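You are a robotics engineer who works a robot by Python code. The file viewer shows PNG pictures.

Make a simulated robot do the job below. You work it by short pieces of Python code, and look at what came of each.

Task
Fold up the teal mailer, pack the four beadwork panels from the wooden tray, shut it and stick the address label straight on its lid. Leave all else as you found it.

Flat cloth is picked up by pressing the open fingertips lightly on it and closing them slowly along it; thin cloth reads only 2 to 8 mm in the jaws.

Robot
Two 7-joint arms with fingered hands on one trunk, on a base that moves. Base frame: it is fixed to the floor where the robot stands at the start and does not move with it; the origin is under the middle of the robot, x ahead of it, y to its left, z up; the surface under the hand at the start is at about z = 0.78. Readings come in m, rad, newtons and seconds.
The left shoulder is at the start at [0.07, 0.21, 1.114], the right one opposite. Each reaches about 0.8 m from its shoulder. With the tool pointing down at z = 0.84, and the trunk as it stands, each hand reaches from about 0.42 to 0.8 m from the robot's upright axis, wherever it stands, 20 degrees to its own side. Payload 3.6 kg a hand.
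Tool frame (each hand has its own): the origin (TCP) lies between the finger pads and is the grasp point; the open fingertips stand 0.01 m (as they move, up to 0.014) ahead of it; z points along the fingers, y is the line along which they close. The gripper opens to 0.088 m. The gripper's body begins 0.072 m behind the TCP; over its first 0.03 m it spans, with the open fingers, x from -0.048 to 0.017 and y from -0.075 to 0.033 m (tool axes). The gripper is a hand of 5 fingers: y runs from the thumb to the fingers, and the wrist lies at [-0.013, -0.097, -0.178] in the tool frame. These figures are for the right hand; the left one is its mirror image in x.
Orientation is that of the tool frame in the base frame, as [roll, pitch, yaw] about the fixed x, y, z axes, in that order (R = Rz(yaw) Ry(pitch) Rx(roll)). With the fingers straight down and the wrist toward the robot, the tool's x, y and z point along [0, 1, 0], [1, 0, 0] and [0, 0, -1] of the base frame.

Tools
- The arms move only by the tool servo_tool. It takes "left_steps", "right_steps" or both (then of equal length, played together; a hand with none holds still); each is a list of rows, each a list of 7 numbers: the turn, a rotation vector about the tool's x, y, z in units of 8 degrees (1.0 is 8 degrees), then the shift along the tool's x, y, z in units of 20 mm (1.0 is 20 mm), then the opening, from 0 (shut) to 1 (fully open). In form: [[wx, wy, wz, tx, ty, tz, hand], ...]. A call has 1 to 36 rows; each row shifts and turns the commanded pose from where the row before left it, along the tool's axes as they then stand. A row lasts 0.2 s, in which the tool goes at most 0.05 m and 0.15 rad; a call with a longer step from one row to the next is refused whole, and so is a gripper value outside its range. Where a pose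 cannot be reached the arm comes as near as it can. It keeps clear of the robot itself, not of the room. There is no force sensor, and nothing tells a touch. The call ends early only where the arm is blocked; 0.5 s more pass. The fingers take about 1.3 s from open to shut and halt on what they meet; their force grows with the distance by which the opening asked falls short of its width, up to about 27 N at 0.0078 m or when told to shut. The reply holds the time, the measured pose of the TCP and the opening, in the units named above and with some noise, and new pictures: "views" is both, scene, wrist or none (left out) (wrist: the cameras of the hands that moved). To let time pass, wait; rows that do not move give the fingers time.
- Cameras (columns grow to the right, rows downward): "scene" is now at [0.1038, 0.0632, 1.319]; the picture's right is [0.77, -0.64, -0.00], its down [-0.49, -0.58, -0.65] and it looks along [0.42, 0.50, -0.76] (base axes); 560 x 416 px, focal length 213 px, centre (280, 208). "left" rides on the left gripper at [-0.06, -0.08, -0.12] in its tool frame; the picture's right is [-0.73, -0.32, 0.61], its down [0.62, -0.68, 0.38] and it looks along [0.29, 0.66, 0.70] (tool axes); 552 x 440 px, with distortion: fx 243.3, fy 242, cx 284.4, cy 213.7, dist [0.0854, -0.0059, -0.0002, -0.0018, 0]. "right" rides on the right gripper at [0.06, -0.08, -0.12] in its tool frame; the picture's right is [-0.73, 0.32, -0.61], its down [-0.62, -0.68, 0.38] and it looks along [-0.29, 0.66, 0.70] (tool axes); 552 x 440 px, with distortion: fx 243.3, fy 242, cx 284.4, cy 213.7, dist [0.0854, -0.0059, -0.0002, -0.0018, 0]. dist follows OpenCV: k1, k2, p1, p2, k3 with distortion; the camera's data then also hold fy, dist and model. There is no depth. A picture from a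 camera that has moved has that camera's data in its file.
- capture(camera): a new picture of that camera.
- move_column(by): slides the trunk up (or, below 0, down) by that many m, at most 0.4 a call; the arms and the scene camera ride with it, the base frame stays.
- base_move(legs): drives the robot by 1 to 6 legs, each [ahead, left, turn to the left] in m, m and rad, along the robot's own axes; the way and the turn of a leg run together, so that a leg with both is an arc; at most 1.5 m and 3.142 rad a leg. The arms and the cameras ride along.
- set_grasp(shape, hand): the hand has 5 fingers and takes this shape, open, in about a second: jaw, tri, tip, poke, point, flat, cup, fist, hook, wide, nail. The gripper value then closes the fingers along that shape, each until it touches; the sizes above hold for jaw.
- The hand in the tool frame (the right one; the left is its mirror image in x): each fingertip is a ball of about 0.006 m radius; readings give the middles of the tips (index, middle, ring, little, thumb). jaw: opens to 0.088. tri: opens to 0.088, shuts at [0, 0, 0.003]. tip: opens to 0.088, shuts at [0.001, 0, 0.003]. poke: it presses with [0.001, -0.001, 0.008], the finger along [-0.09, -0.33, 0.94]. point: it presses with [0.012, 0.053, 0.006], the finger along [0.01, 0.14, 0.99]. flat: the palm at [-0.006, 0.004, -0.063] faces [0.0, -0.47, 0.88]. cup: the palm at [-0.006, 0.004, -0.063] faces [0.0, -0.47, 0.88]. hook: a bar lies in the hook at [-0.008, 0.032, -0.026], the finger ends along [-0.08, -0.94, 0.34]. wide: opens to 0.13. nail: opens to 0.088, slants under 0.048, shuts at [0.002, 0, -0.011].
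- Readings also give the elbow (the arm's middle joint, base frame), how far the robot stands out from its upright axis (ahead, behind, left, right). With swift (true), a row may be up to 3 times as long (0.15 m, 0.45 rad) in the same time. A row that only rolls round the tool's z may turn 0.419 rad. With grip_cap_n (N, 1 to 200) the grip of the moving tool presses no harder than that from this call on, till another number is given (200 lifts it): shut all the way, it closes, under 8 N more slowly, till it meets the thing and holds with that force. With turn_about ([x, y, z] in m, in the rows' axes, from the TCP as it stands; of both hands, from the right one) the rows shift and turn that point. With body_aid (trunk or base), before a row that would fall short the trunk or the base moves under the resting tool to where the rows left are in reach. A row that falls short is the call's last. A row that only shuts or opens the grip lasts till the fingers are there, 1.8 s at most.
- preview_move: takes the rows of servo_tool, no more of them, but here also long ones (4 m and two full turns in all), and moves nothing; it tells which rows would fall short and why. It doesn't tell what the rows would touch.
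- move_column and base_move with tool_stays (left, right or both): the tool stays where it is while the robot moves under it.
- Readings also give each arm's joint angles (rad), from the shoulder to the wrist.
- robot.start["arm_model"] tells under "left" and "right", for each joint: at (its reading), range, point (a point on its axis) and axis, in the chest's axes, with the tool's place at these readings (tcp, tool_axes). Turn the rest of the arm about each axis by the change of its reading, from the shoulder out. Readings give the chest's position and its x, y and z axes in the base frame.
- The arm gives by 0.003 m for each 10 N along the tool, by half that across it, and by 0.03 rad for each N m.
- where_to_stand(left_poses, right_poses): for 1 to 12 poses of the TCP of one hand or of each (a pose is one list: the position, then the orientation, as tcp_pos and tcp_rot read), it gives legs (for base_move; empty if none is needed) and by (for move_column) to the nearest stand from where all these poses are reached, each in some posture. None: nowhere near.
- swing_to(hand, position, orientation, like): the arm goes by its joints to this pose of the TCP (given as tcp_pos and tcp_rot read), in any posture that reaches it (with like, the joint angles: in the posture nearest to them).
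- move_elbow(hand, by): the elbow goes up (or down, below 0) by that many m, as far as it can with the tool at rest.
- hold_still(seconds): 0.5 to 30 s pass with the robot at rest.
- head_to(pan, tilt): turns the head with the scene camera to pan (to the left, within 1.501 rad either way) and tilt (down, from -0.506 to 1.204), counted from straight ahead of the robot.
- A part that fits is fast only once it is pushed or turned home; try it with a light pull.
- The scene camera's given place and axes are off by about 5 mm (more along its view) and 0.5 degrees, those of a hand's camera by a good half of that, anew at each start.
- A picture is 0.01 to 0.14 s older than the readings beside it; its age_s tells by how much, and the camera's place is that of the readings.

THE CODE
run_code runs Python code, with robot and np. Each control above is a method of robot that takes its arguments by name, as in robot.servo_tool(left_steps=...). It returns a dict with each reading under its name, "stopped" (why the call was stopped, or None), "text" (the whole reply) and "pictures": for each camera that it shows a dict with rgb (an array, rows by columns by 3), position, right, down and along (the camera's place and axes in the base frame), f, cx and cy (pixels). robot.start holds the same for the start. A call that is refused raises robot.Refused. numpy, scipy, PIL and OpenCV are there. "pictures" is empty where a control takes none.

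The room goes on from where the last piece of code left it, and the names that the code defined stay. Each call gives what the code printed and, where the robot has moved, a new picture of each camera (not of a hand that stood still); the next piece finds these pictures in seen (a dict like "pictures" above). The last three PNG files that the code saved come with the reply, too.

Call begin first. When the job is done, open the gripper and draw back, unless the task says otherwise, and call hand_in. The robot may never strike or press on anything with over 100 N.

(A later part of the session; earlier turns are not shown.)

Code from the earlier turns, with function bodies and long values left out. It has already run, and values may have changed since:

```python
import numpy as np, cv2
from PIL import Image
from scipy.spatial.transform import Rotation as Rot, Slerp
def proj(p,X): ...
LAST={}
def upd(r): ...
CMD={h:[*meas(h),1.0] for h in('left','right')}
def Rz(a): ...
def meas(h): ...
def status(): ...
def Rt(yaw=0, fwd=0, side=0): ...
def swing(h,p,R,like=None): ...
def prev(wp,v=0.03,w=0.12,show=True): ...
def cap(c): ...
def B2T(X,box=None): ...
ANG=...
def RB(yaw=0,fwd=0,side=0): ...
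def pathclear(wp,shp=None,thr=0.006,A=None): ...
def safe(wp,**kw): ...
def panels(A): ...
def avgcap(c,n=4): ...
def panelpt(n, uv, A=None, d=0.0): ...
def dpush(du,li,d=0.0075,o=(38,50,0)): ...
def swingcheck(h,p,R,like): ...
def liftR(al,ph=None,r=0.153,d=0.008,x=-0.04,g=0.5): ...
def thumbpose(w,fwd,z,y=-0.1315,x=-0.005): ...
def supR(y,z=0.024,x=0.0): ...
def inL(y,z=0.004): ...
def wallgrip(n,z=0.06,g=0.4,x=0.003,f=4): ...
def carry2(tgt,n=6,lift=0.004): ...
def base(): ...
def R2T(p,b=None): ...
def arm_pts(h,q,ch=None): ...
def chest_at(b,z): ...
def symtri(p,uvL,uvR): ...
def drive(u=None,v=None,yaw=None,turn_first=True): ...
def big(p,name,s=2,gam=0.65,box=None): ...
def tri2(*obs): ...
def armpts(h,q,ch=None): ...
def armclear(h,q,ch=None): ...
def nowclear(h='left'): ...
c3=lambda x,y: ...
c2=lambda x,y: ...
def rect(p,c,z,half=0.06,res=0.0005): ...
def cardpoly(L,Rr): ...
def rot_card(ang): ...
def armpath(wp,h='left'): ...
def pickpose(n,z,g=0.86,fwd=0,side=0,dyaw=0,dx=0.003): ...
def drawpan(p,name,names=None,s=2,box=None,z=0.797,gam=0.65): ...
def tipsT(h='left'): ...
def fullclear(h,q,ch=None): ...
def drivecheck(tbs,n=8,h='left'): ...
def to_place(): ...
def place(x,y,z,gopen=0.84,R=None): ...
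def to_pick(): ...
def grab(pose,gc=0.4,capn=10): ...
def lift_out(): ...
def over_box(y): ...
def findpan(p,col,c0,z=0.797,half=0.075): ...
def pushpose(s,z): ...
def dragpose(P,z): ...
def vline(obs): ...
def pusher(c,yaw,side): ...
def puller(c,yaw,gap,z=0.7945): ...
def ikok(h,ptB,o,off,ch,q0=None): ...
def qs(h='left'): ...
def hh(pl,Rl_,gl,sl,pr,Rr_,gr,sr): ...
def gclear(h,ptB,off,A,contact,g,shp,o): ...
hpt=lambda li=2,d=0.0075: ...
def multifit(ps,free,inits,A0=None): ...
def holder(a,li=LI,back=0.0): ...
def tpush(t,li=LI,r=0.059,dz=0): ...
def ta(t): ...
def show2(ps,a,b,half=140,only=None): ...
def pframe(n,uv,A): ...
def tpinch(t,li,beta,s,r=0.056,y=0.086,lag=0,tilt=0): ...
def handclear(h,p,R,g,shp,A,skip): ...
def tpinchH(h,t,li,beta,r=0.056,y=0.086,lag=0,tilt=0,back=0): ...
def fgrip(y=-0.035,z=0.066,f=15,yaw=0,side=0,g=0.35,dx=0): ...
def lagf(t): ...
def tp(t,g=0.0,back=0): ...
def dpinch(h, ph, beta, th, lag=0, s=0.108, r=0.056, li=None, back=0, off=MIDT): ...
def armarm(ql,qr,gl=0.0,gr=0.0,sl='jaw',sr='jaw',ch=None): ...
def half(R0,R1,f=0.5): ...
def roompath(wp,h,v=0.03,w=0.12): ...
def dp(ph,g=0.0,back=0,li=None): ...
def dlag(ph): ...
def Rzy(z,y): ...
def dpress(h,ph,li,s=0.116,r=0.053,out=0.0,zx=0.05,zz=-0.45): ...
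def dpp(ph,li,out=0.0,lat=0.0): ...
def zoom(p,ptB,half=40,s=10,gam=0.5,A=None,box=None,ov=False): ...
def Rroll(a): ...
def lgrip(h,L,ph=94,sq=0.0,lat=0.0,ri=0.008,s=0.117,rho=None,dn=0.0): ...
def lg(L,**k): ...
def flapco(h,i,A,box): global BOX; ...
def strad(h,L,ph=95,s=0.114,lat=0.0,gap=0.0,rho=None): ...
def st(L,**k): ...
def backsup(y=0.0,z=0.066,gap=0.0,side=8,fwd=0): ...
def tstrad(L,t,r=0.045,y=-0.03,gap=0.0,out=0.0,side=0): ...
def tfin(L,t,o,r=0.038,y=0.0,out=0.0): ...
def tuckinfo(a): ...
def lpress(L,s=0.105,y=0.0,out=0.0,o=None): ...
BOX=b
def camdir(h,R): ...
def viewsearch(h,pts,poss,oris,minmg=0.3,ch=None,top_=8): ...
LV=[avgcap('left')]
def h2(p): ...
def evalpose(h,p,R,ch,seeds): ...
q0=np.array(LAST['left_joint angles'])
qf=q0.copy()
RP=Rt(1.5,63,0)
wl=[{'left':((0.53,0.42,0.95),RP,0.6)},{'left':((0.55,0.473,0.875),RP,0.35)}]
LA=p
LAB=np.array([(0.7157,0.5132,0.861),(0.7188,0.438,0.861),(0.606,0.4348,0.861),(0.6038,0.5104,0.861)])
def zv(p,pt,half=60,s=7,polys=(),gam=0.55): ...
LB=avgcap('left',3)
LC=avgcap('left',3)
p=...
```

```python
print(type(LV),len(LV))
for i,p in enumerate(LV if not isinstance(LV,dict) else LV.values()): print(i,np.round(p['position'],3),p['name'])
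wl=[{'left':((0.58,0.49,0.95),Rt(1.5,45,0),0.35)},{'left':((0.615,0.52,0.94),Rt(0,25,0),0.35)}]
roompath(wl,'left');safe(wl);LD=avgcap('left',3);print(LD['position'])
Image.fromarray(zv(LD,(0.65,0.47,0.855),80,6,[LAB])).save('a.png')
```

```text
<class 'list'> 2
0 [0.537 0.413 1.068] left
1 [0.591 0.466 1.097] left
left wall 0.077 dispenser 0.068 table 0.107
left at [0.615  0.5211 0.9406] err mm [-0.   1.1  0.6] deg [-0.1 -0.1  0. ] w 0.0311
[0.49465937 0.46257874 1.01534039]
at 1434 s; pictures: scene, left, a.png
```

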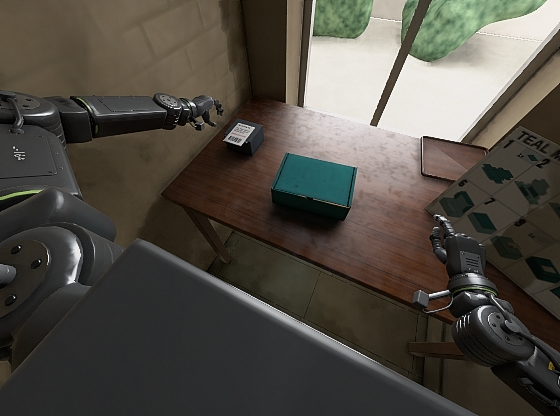

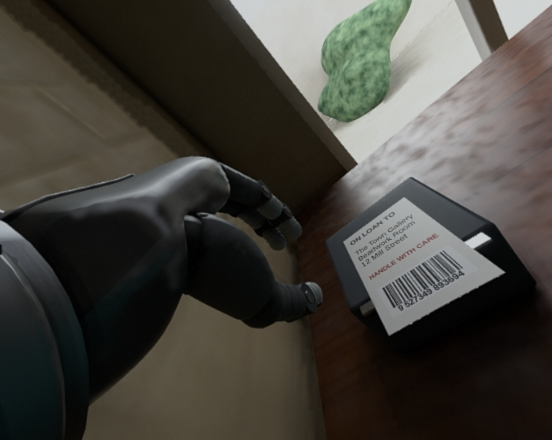

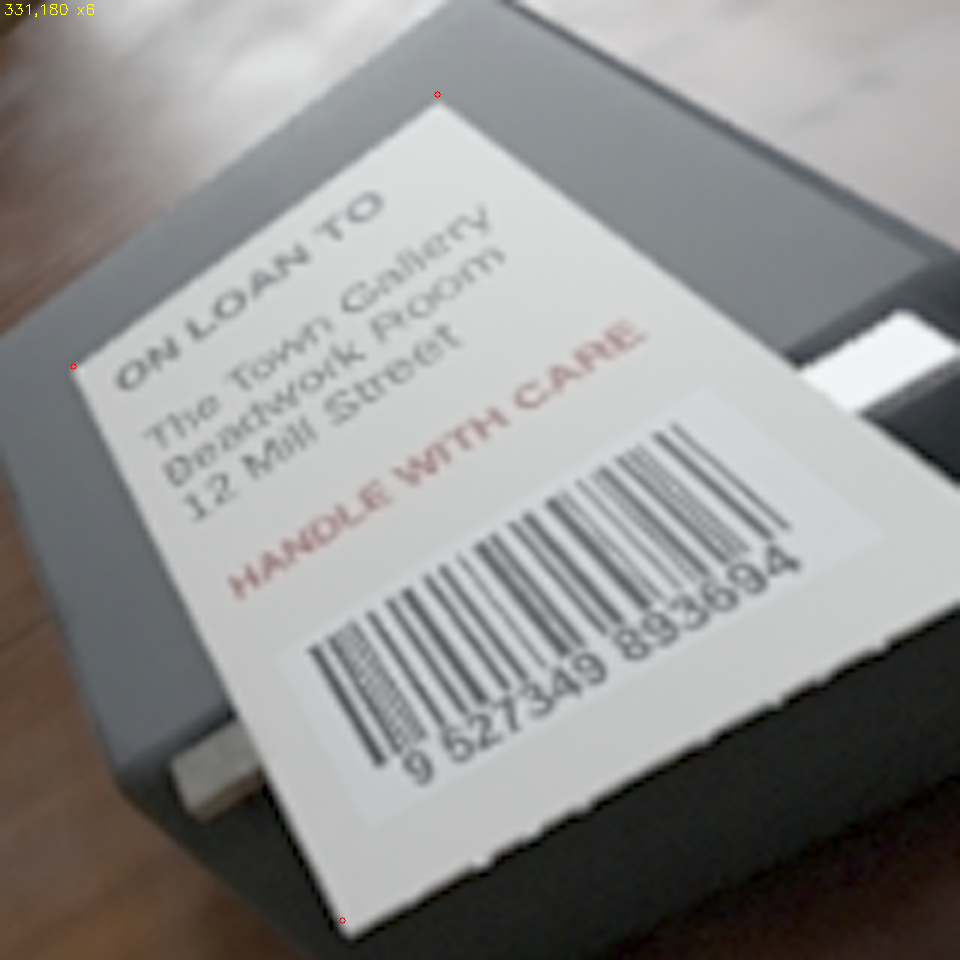

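```python
Z=lambda x0,y0,s,u,v:(x0+(u+0.5)/s-0.5,y0+(v+0.5)/s-0.5)
c=lambda u,v:(LC,Z(293,226,7,u,v));d=lambda u,v:(LD,Z(331,180,6,u,v));b_=lambda u,v:(LB,Z(256,174,7,u,v))
print('TL',tri2(c(335,440),d(74,370)))
print('TR',tri2(c(727,193),d(438,101)))
print('BR',tri2(c(747,338),(LD,(505.5,272)),b_(700,328)))
print('BL',tri2(c(147,712),d(348,938),b_(170,714)))
print('bar R',tri2(c(845,232),d(958,350)))
print('bar L',tri2(b_(178,725),d(190,805)))
print(LAST['left_joint angles'])
```

```text
TL (array([0.7203, 0.5143, 0.8573]), [0.0004, 0.0004])
TR (array([0.7246, 0.4376, 0.8562]), [0.0003, 0.0003])
BR (array([0.6077, 0.4348, 0.856 ]), [0.0005, 0.0002, 0.0007])
BL (array([0.6053, 0.5116, 0.8562]), [0.0012, 0.0005, 0.0007])
bar R (array([0.633 , 0.423 , 0.8554]), [0.0007, 0.0007])
bar L (array([0.6288, 0.5242, 0.8569]), [0.0006, 0.0006])
[1.63, 1.26, -2.135, 1.307, 2.876, 0.002, -1.138]
at 1434 s; pictures: none, as the robot has not moved
```

```python
LAB=np.array([(0.7203,0.5143,0.8565),(0.7246,0.4376,0.8565),(0.6077,0.4348,0.856),(0.6053,0.5116,0.856)])
RP=Rt(2.0,65,0)
wl=[{'left':((0.57,0.48,0.94),Rt(1.5,50,0),0.3)},{'left':((0.565,0.472,0.88),RP,0.3)},{'left':((0.575,0.472,0.858),RP,0.3)}]
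roompath(wl,'left');safe(wl);print(LAST['left_joint angles'],LAST['left_elbow'])
safe([{'left':((0.600,0.4728,0.858),RP,0.3)}],v=0.012)
print(LAST['left_fingertips'])
p=avgcap('left',3);Image.fromarray(zv(p,(0.61,0.473,0.856),70,7,[LAB])).save('a.png')
```

```text
left wall 0.079 dispenser 0.038 table 0.020
left at [0.5739 0.4716 0.858 ] err mm [-1.1 -0.4  0. ] deg [-0.1 -0.1 -0. ] w 0.0253
[0.457, 1.049, -1.168, 1.171, 1.475, 0.962, -0.134] [-0.0216, 0.4974, 1.0477]
left at [0.6001 0.4748 0.8571] err mm [ 0.1  2.  -0.9] deg [-0.1 -0.1  0.1] w 0.0253
[[-0.0078, 0.0188, 0.0041], [0.0073, 0.0185, 0.0039], [0.0216, -0.0059, -0.0465], [0.0309, -0.0067, -0.0518], [0.0004, -0.0196, 0.0025]]
at 1438 s; pictures: scene, left, a.png
```

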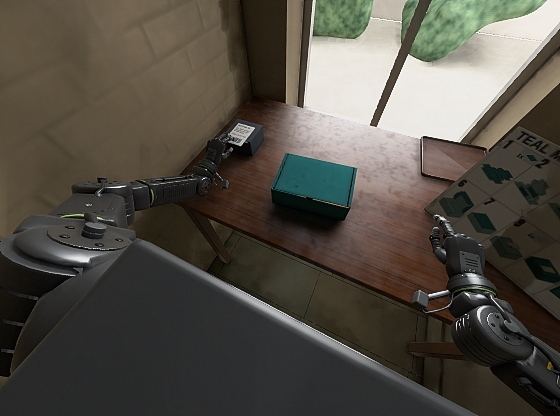

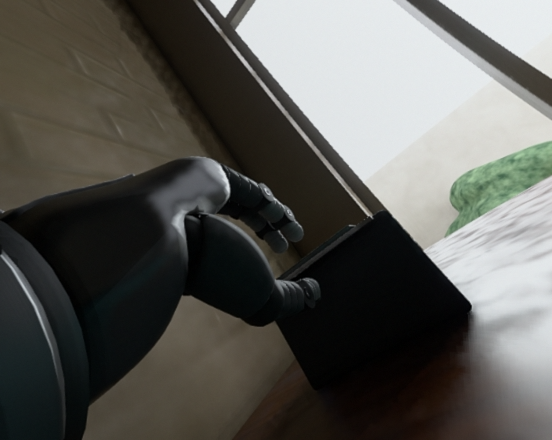

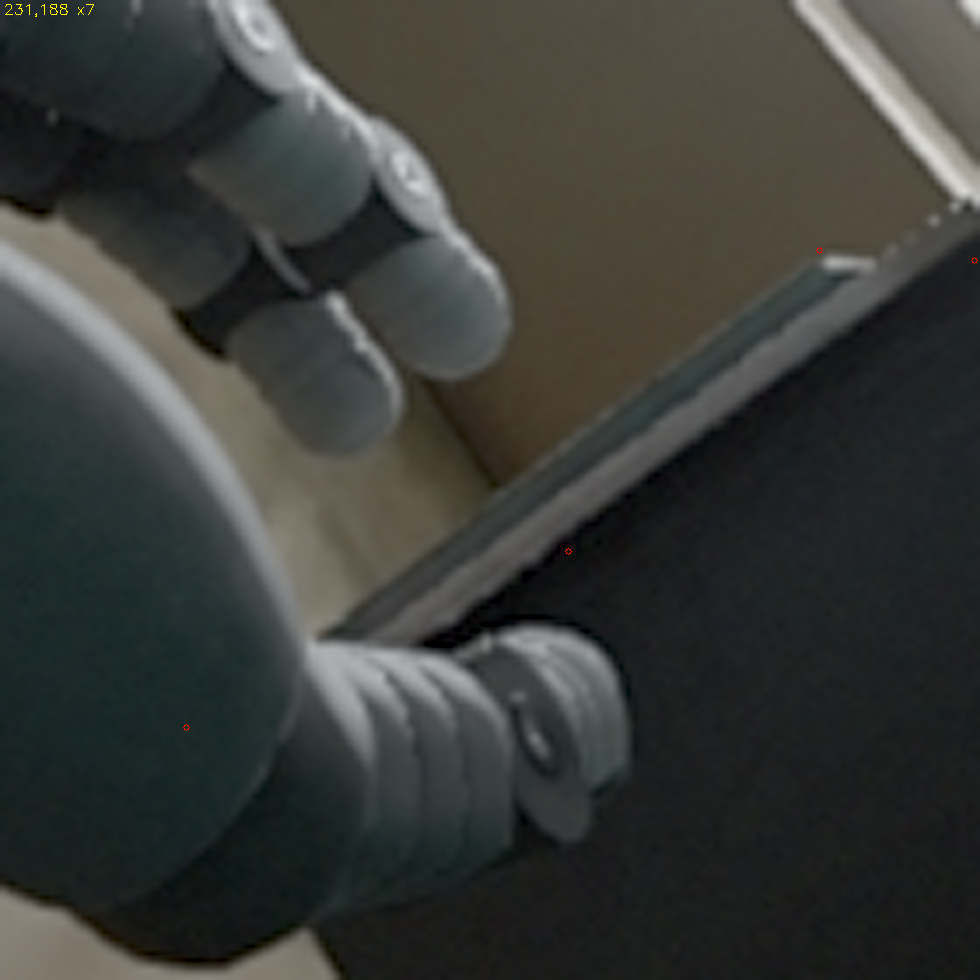

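```python
safe([{'left':((0.620,0.4722,0.8583),RP,0.3)}],v=0.008)
p=avgcap('left',2);Image.fromarray(zv(p,(0.62,0.473,0.856),70,6,[LAB])).save('a.png')
safe([{'left':(None,None,0.0),'n':8},{'left':(None,None,0.0),'n':3}],grip_cap_n=12)
print(LAST['left_fingertips'])
p=avgcap('left',3);Image.fromarray(zv(p,(0.62,0.473,0.856),70,7,[LAB])).save('b.png')
s=cap('scene');Image.fromarray(zv(s,(0.65,0.473,0.856),35,12,[LAB])).save('c.png')
```

```text
left at [0.6196 0.4738 0.8579] err mm [-0.4  1.6 -0.4] deg [-0.1 -0.1 -0. ] w 0.0253
left at [0.6195 0.4737 0.8582] err mm [-0.5  1.5 -0.1] deg [-0.1 -0.3  0. ] w 0.0053
[[-0.0066, 0.0053, 0.0024], [0.0079, 0.0066, 0.0018], [0.0216, -0.0061, -0.0546], [0.031, -0.0048, -0.0577], [-0.0004, -0.0047, 0.0007]]
at 1442 s; pictures: scene, left, a.png, b.png, c.png
```

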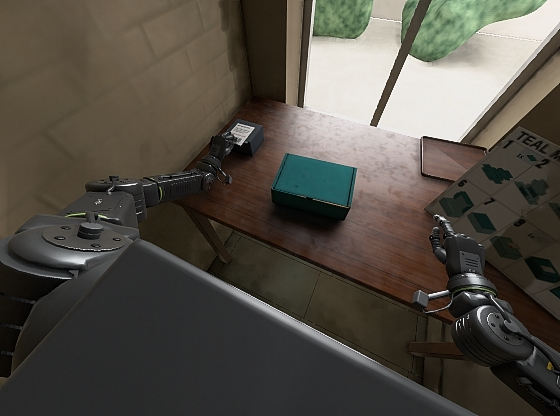

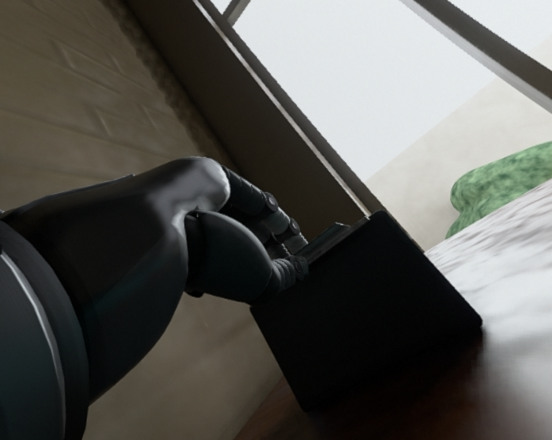

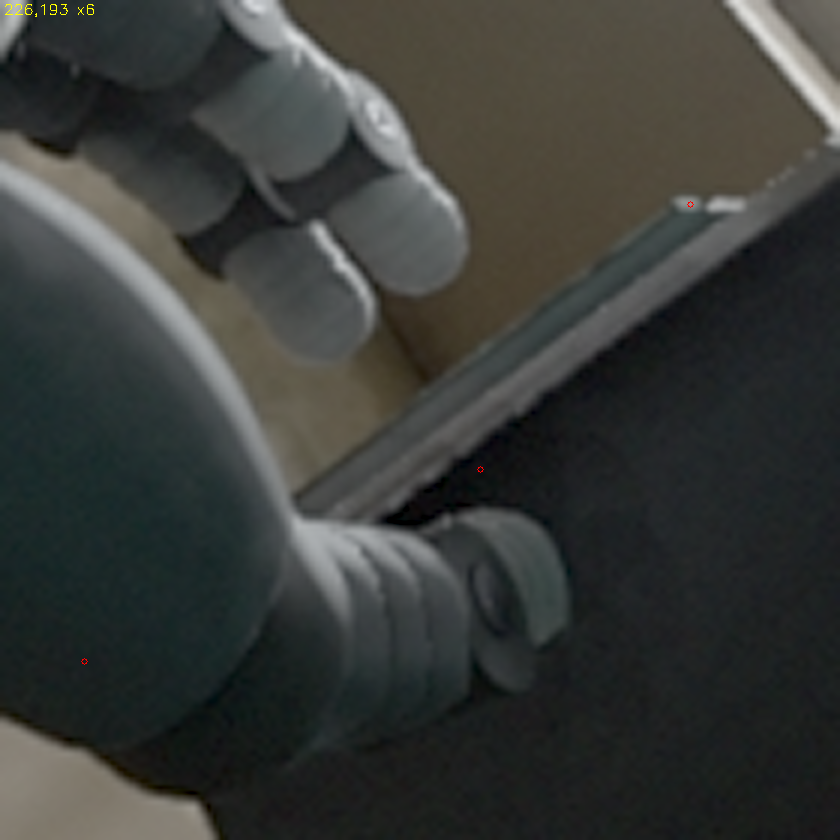

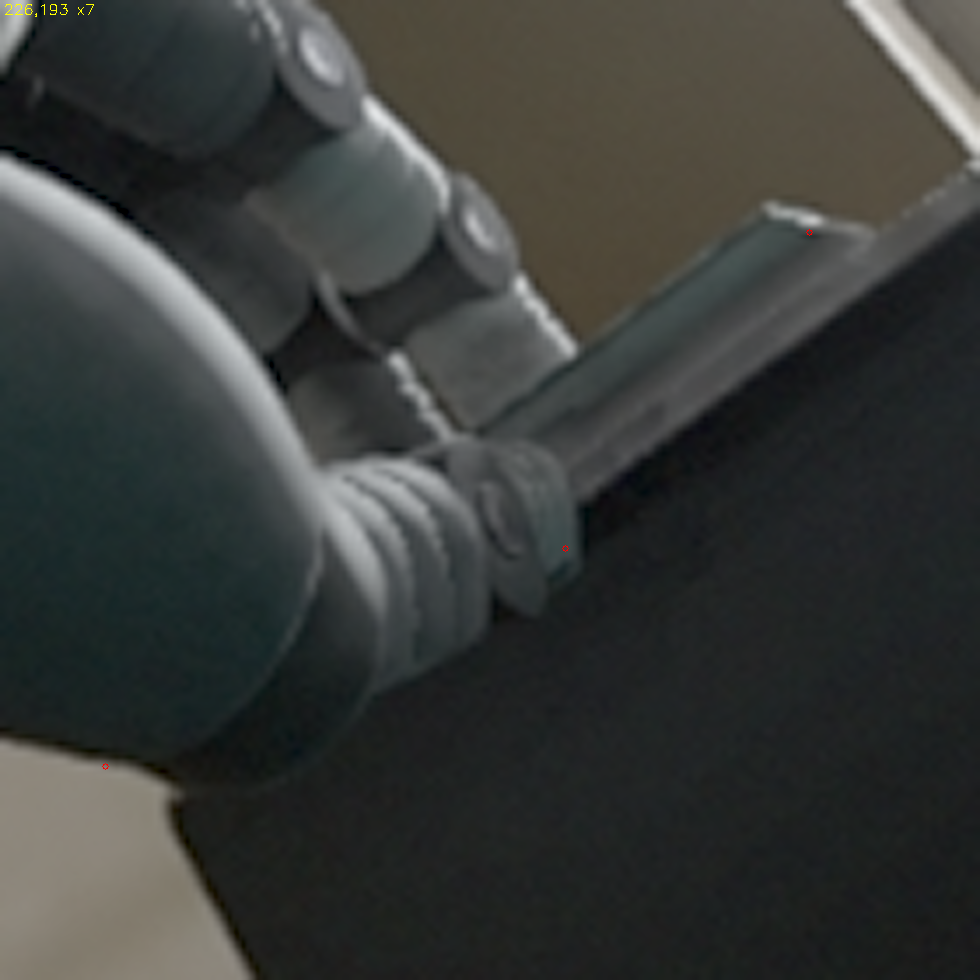

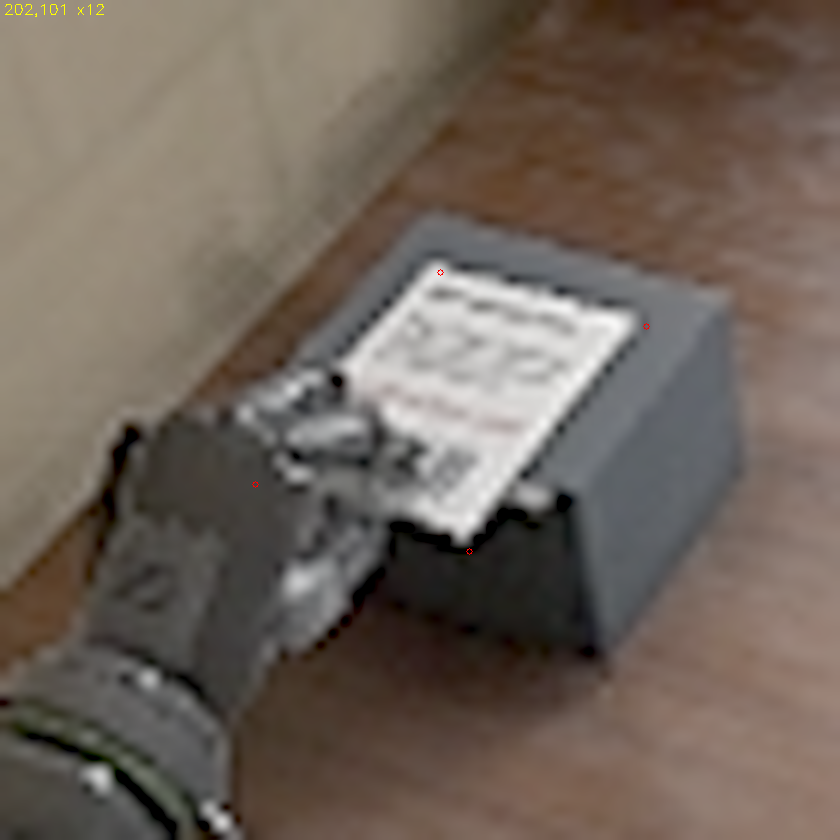

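```python
P0=CMD['left'][0].copy()
safe([{'left':(P0+[0.001,0,0.008],None,0.0)},{'left':(P0+[0.004,0,0.02],None,0.0)}],v=0.003)
print(LAST['left_fingertips'])
def look(c=None,hs_=40):
    c=meas('left')[0]+[0.03,0,0] if c is None else c
    p=avgcap('left',2);Image.fromarray(zv(p,c,90,5)).save('b.png')
    s=avgcap('scene',2);Image.fromarray(zv(s,c,hs_,11,[LAB])).save('c.png');return p,s
p,s=look()
```

```text
left at [0.6233 0.4746 0.8774] err mm [-0.7  2.4 -0.9] deg [-0.1 -0.1  0.1] w 0.0054
[[-0.0066, 0.0053, 0.0024], [0.0079, 0.0066, 0.0018], [0.0212, -0.0046, -0.0551], [0.0313, -0.0045, -0.0593], [-0.001, -0.0033, 0.0003]]
at 1444 s; pictures: scene, left, b.png, c.png
```

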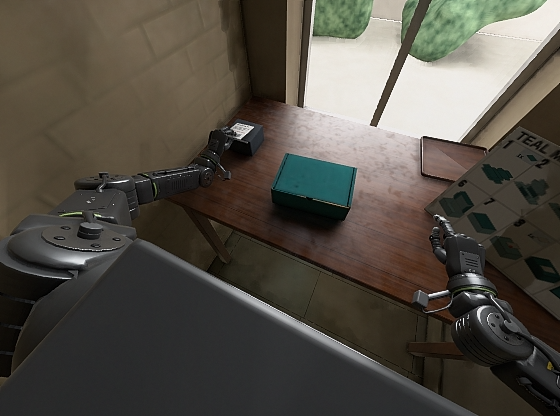

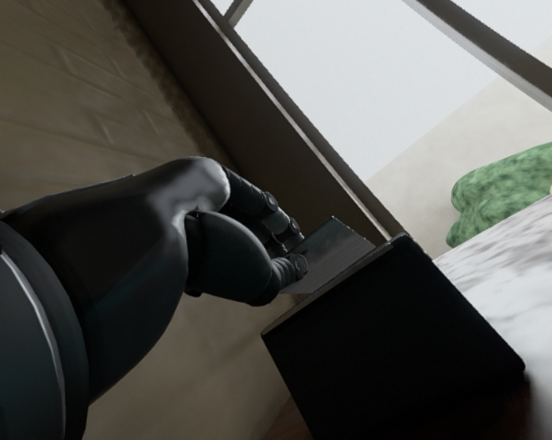

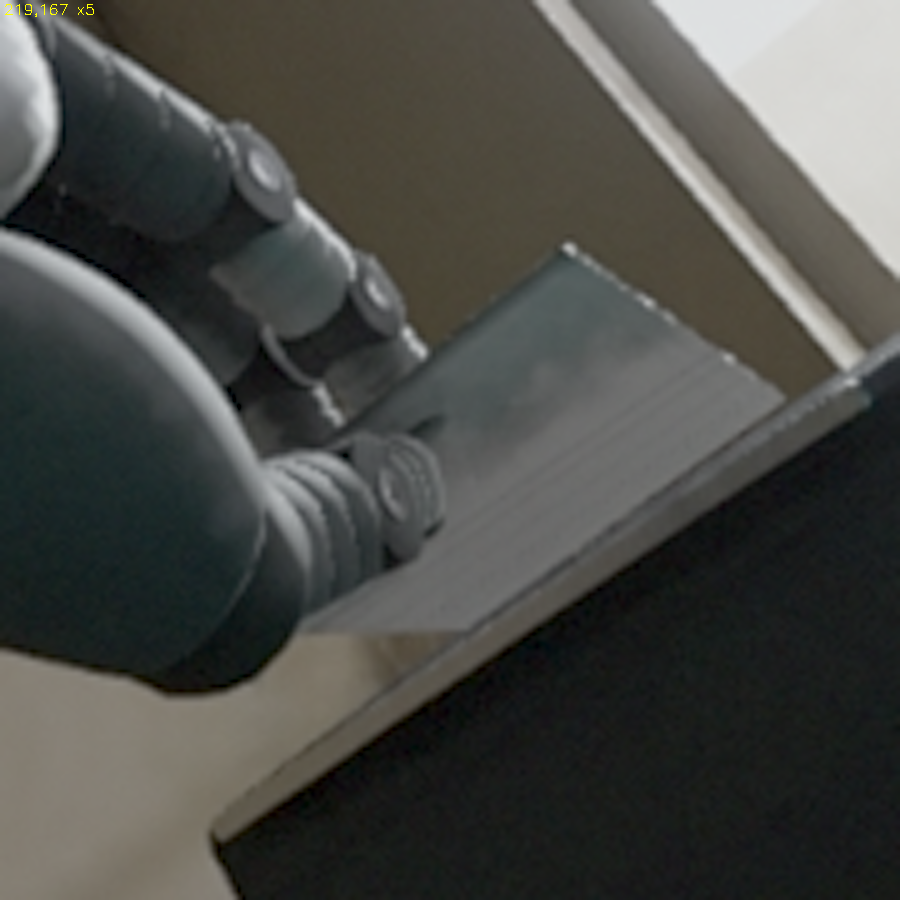

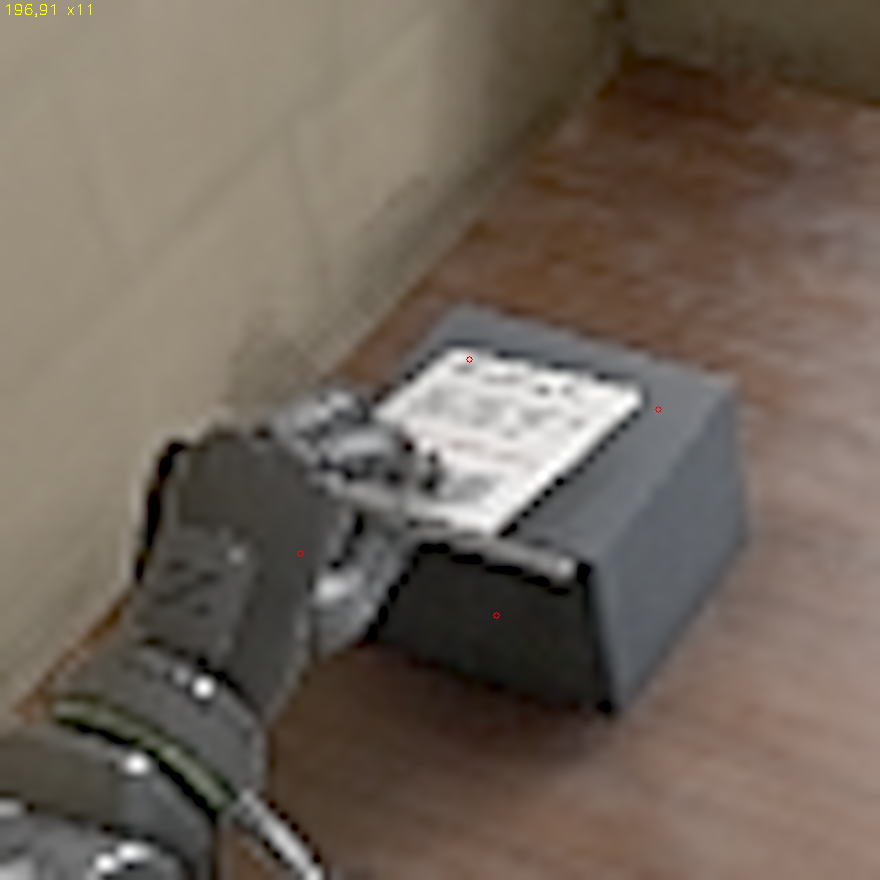

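```python
safe([{'left':(P0+[0.008,0,0.04],None,0.0)},{'left':(P0+[0.010,0,0.065],None,0.0)}],v=0.004)
print(LAST['left_fingertips'])
p,s=look()
```

```text
left at [0.6289 0.4731 0.9228] err mm [-1.1  0.9 -0.5] deg [-0.1 -0.1  0.1] w 0.0051
[[-0.0058, 0.0071, 0.0024], [0.0079, 0.0066, 0.0018], [0.0208, -0.0026, -0.0548], [0.0313, -0.0045, -0.0593], [-0.0011, -0.0021, 0.0013]]
at 1447 s; pictures: scene, left, b.png, c.png
```

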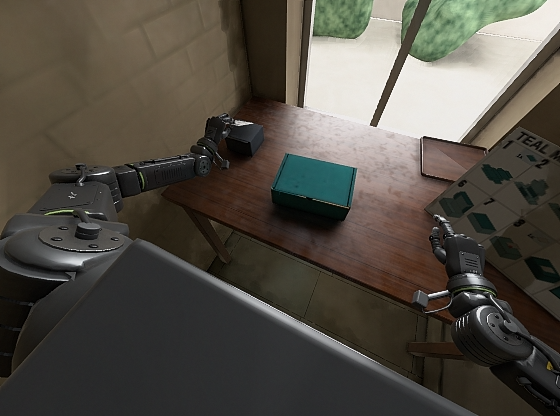

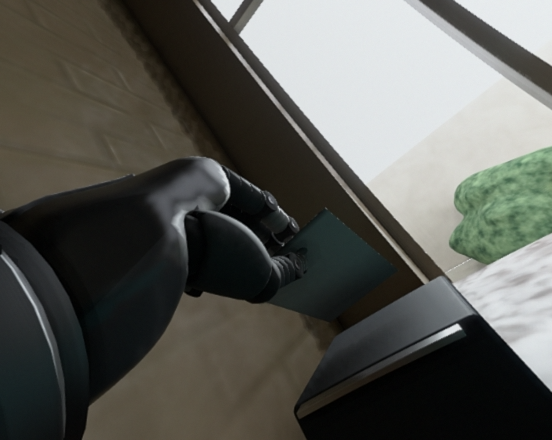

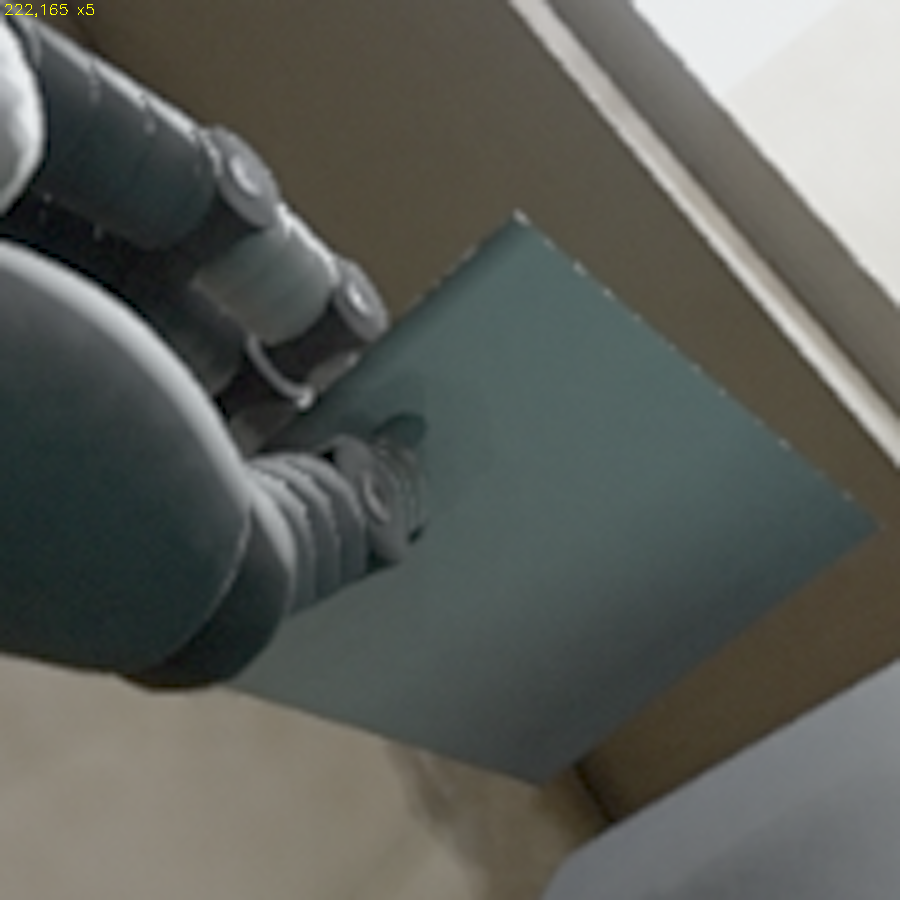

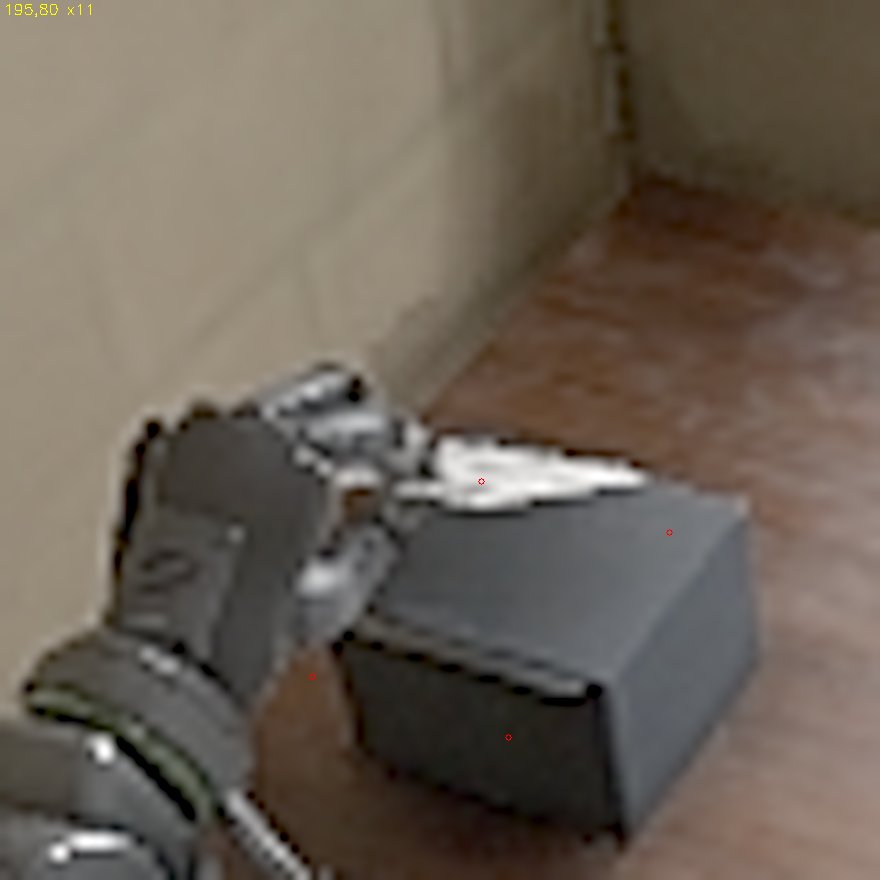

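```python
from scipy.optimize import least_squares
safe([{'left':(P0+[0.0,-0.01,0.10],None,0.0)}],v=0.008,grip_cap_n=6)
print(LAST['left_fingertips'])
LW,LL=0.0767,0.116
# label frame: x to its far end, y left, z up; origin at centre
LCN=dict(TL=(LL/2,LW/2,0),TR=(LL/2,-LW/2,0),BR=(-LL/2,-LW/2,0),BL=(-LL/2,LW/2,0))
def fitlab(obs,edges,c0,R0):
    def res(x):
        R=R0@Rot.from_rotvec(x[3:]).as_matrix();c=c0+x[:3];o=[]
        for p,n,uv in obs: o+=list(proj(p,c+R@np.array(LCN[n]))-uv)
        for p,(n1,n2),uv in edges:
            t=np.linspace(0,1,40)[:,None];L=proj(p,c+(np.array(LCN[n1])*(1-t)+np.array(LCN[n2])*t)@R.T)
            i=min(np.argmin(np.linalg.norm(L-uv,axis=1)),38);d=L[i+1]-L[i];d/=np.linalg.norm(d);o.append(d[0]*(uv[1]-L[i][1])-d[1]*(uv[0]-L[i][0]))
        return np.array(o)
    r=least_squares(res,np.zeros(6));R=R0@Rot.from_rotvec(r.x[3:]).as_matrix();c=c0+r.x[:3]
    print('res',np.round(r.fun,1));return c,R
z_=lambda u,v:np.array(Z(222,165,5,u,v))
tp,tR=p['tcp']
R0=np.c_[tR[:,2],tR[:,0],tR[:,1]];print(np.linalg.det(R0))
c,R=fitlab([(p,'BR',z_(518,214)),(p,'TR',z_(882,523)),(p,'TL',z_(541,787))],[(p,('TL','BL'),z_(225,688)),(p,('BR','BL'),z_(310,405))],tp+tR[:,2]*0.045,R0)
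print('centre in tool',np.round(tR.T@(c-tp),4),'ypr',np.round(Rot.from_matrix(R).as_euler('ZYX',degrees=True),1))
for n in LCN: print(n,np.round(c+R@np.array(LCN[n]),4))
p2,s2=look()
```

```text
left at [0.6203 0.4643 0.9588] err mm [0.3 2.1 0.5] deg [ 0.  -0.   0.2] w 0.0034
[[-0.0068, 0.0066, 0.0022], [0.0067, 0.0063, 0.0022], [0.0208, -0.0026, -0.0548], [0.0313, -0.0045, -0.0593], [0.0007, -0.0042, 0.0009]]
1.0000000000000007
res [ 0.  -0.1 -0.1  0.2  0.2 -0.2  0.1 -0. ]
centre in tool [ 0.0019 -0.0009  0.0433] ypr [ 2.3 29.2 -5.4]
TL [0.7151 0.5166 0.8723]
TR [0.7217 0.4404 0.8787]
BR [0.6205 0.4363 0.9352]
BL [0.6138 0.5125 0.9289]
at 1449 s; pictures: scene, left, b.png, c.png
```

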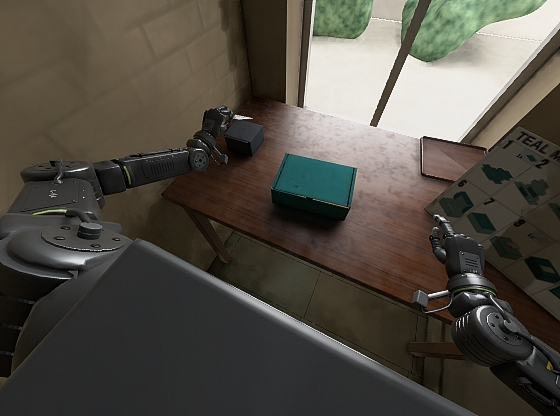

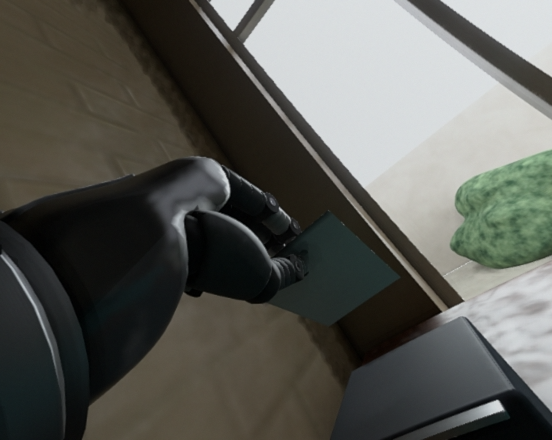

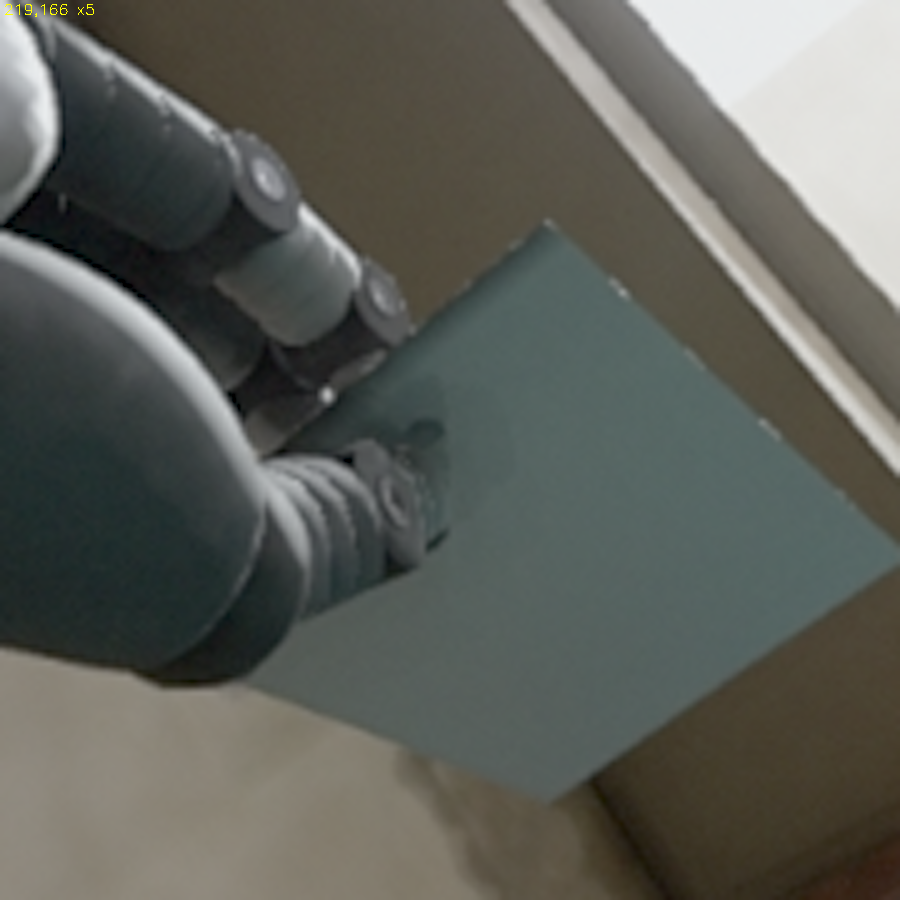

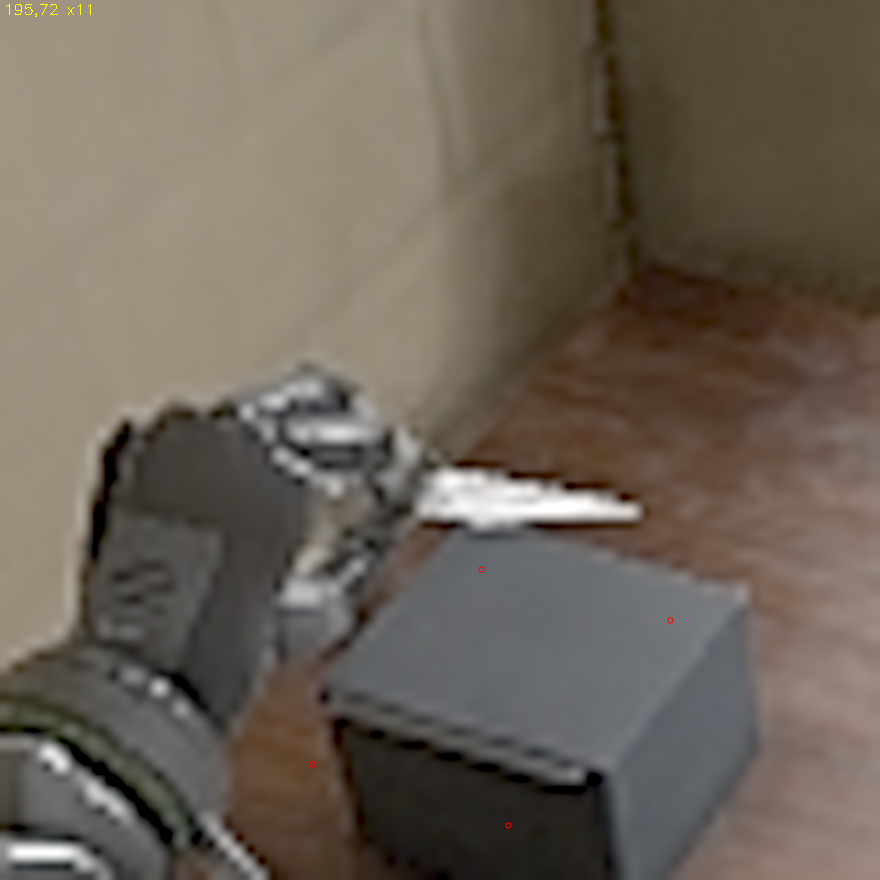

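```python
print({k:np.round(v,4).tolist() for k,v in panels(ANG).items() if k=='lid'})
wl=[{'left':((0.59,0.38,0.97),Rt(4,70,0),0.0)},{'left':(B2T(np.array([-0.05,-0.019,0.175])),RB(0,78,0),0.0)}]
roompath(wl,'left');pathclear(wl,shp='jaw',thr=0.03);print(prev(wl))
safe(wl,v=0.015,w=0.05);status()
r=upd(robot.head_to(pan=0.2,tilt=0.85))
p2,s2=look()
```

```text
{'lid': [[0.082, -0.1125, 0.085], [-0.078, -0.1125, 0.0836], [-0.078, 0.1125, 0.0836], [0.082, 0.1125, 0.085]]}
left wall 0.102 dispenser 0.089 table 0.072
left 25 {}
True
left at [0.5276 0.1076 0.9552] err mm [0.7 2.  0.2] deg [ 0.  -0.  -0.1] w 0.0028
left [0.5276 0.1076 0.9552] z [ 0.97  0.14 -0.21] y [0.21 0.03 0.98] w 0.0028 tri q [0.257, 0.436, -0.988, 1.791, 1.541, 1.173, -1.365] elbow [0.161 0.328 0.927]
right [ 0.4396 -0.1925  0.9494] z [ 0.63  0.11 -0.77] y [0.76 0.13 0.64] w 0.0807 point q [0.251, 1.255, -0.96, 2.454, -0.564, -0.946, 1.6] elbow [ 0.116 -0.486  1.092]
base [-0.001  0.01   0.   ] -0.1 chest z 1.2004 out [0.539, 0.267, 0.389, 0.564]
at 1456 s; pictures: scene, left, b.png, c.png
```

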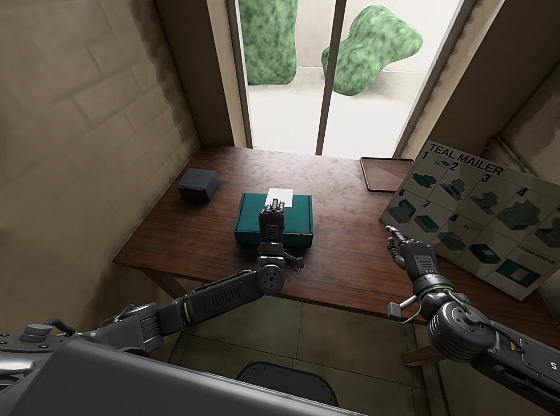

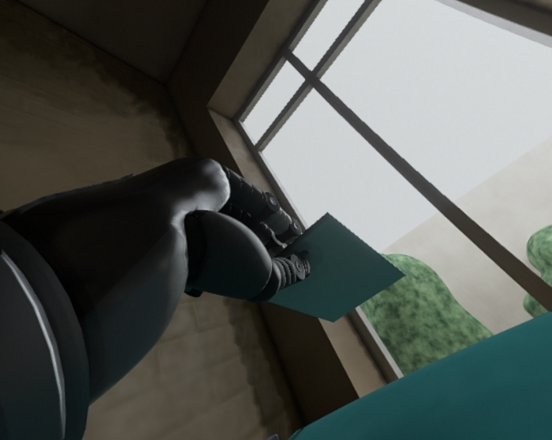

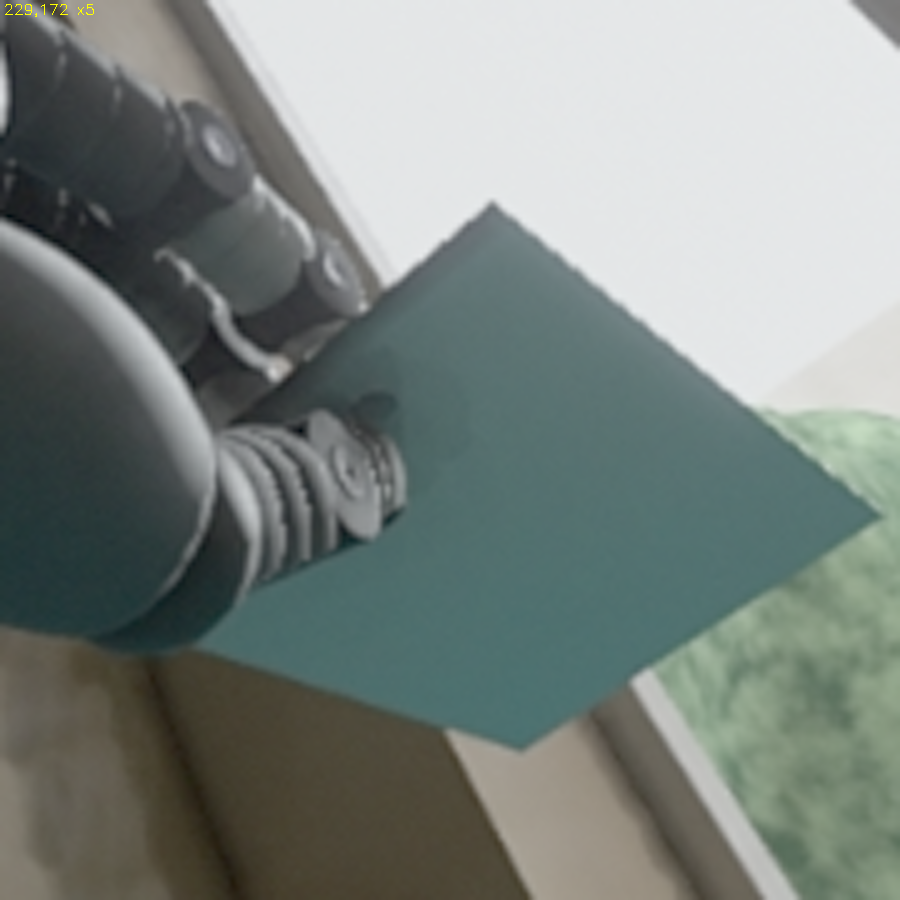

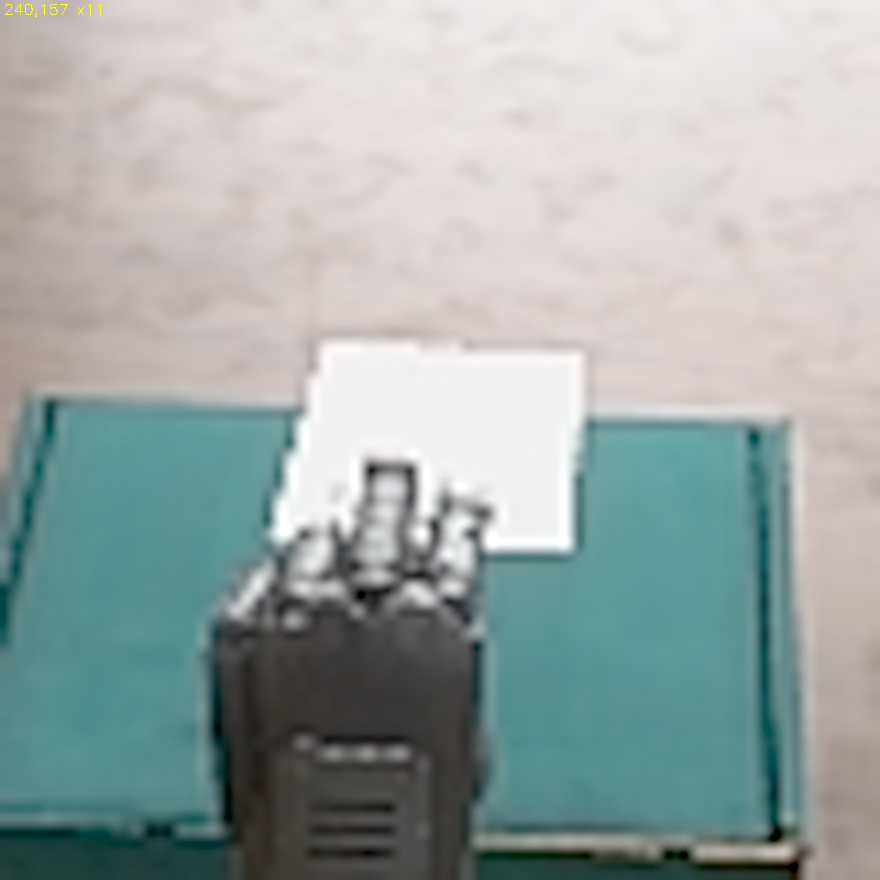

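```python
z_=lambda u,v:np.array(Z(229,172,5,u,v))
tp,tR=p2['tcp'];R0=np.c_[tR[:,2],tR[:,0],tR[:,1]]
c,R=fitlab([(p2,'BR',z_(492,202)),(p2,'TR',z_(880,515)),(p2,'TL',z_(524,751))],[(p2,('TL','BL'),z_(200,652)),(p2,('BR','BL'),z_(280,385))],tp+tR[:,2]*0.045,R0)
LIN=(tR.T@(c-tp),tR.T@R)
print('centre in tool',np.round(LIN[0],4),'ypr (box)',np.round(Rot.from_matrix(Rz(-BOX['yaw'])@R).as_euler('ZYX',degrees=True),1))
pts=B2T(np.array([[0.085,-0.125,0.085],[-0.08,-0.125,0.085],[-0.06,0.03,0.1],[0.085,0.125,0.085]]))
poss=[(u,v,z) for u in(0.56,0.60,0.64,0.68) for v in(-0.08,-0.04,0.0,0.04) for z in(0.95,0.99,1.03)]
oris=[(y,f,s_) for y in(30,50,70,90) for f in(-15,0,15) for s_ in(-20,0,20)]
vs=viewsearch('right',pts,poss,oris,top_=10)
```

```text
res [ 0.   0.3  0.2 -0.4 -0.2  0.4 -0.2 -0.1]
centre in tool [ 0.0001 -0.0027  0.0447] ypr (box) [-1.4 17.5 -2.1]
(49814, (0.6, 0.04, 0.95), (50, 0, -20), array([0.47, 0.04, 1.04]), 0.31)
(41537, (0.6, 0.0, 0.95), (50, 15, -20), array([ 0.46, -0.03,  1.01]), 0.62)
(33479, (0.64, 0.0, 0.95), (70, 0, 0), array([ 0.55, -0.06,  1.07]), 0.44)
(33296, (0.6, 0.0, 0.95), (50, 15, 0), array([ 0.48, -0.05,  1.04]), 0.82)
(32569, (0.6, 0.0, 0.95), (50, 0, 0), array([ 0.5 , -0.03,  1.07]), 0.46)
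(31550, (0.6, 0.0, 0.99), (50, 15, 0), array([ 0.48, -0.05,  1.08]), 0.72)
(31278, (0.6, 0.04, 0.95), (70, 15, 20), array([ 0.53, -0.06,  1.06]), 0.49)
(31145, (0.64, -0.08, 0.99), (50, 0, 0), array([ 0.54, -0.11,  1.11]), 0.43)
(30211, (0.64, -0.04, 0.95), (50, 15, 20), array([ 0.54, -0.11,  1.06]), 0.71)
(29827, (0.56, 0.04, 1.03), (50, 15, -20), array([0.42, 0.01, 1.09]), 0.35)
at 1456 s; pictures: none, as the robot has not moved
```

```python
wr=[{'right':((0.52,-0.13,0.98),Rt(35,25,0),None)},{'right':((0.63,-0.01,0.96),Rt(70,3,0),None)}]
armpath(wr,'right');pathclear(wr,thr=0.03)
print(hh(*CMD['left'][:2],0.0,'jaw',np.array((0.63,-0.01,0.96)),Rt(70,3,0),1.0,'point'))
safe(wr,v=0.025);status()
pr=avgcap('right',3);big(pr,'a.png',2,0.7)
```

```text
card 0.226 box 0.155 margin 0.10 ikerr 0.0000
right 18 {}
0.10827494795070418
right at [ 0.6272 -0.0109  0.9597] err mm [-2.8 -0.9 -0.3] deg [0.  0.3 0.1] w 0.0807
left [0.5272 0.1079 0.9553] z [ 0.97  0.14 -0.21] y [0.21 0.03 0.98] w 0.0029 tri q [0.255, 0.436, -0.99, 1.792, 1.538, 1.176, -1.363] elbow [0.158 0.325 0.925]
right [ 0.6272 -0.0109  0.9597] z [ 0.01  0.05 -1.  ] y [0.34 0.94 0.05] w 0.0807 point q [1.347, 0.365, -1.384, 1.091, 1.733, -0.974, -0.637] elbow [ 0.36  -0.282  1.142]
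base [-0.001  0.01   0.   ] -0.1 chest z 1.2023 out [0.682, 0.267, 0.39, 0.366]
at 1459 s; pictures: scene, right, a.png
```

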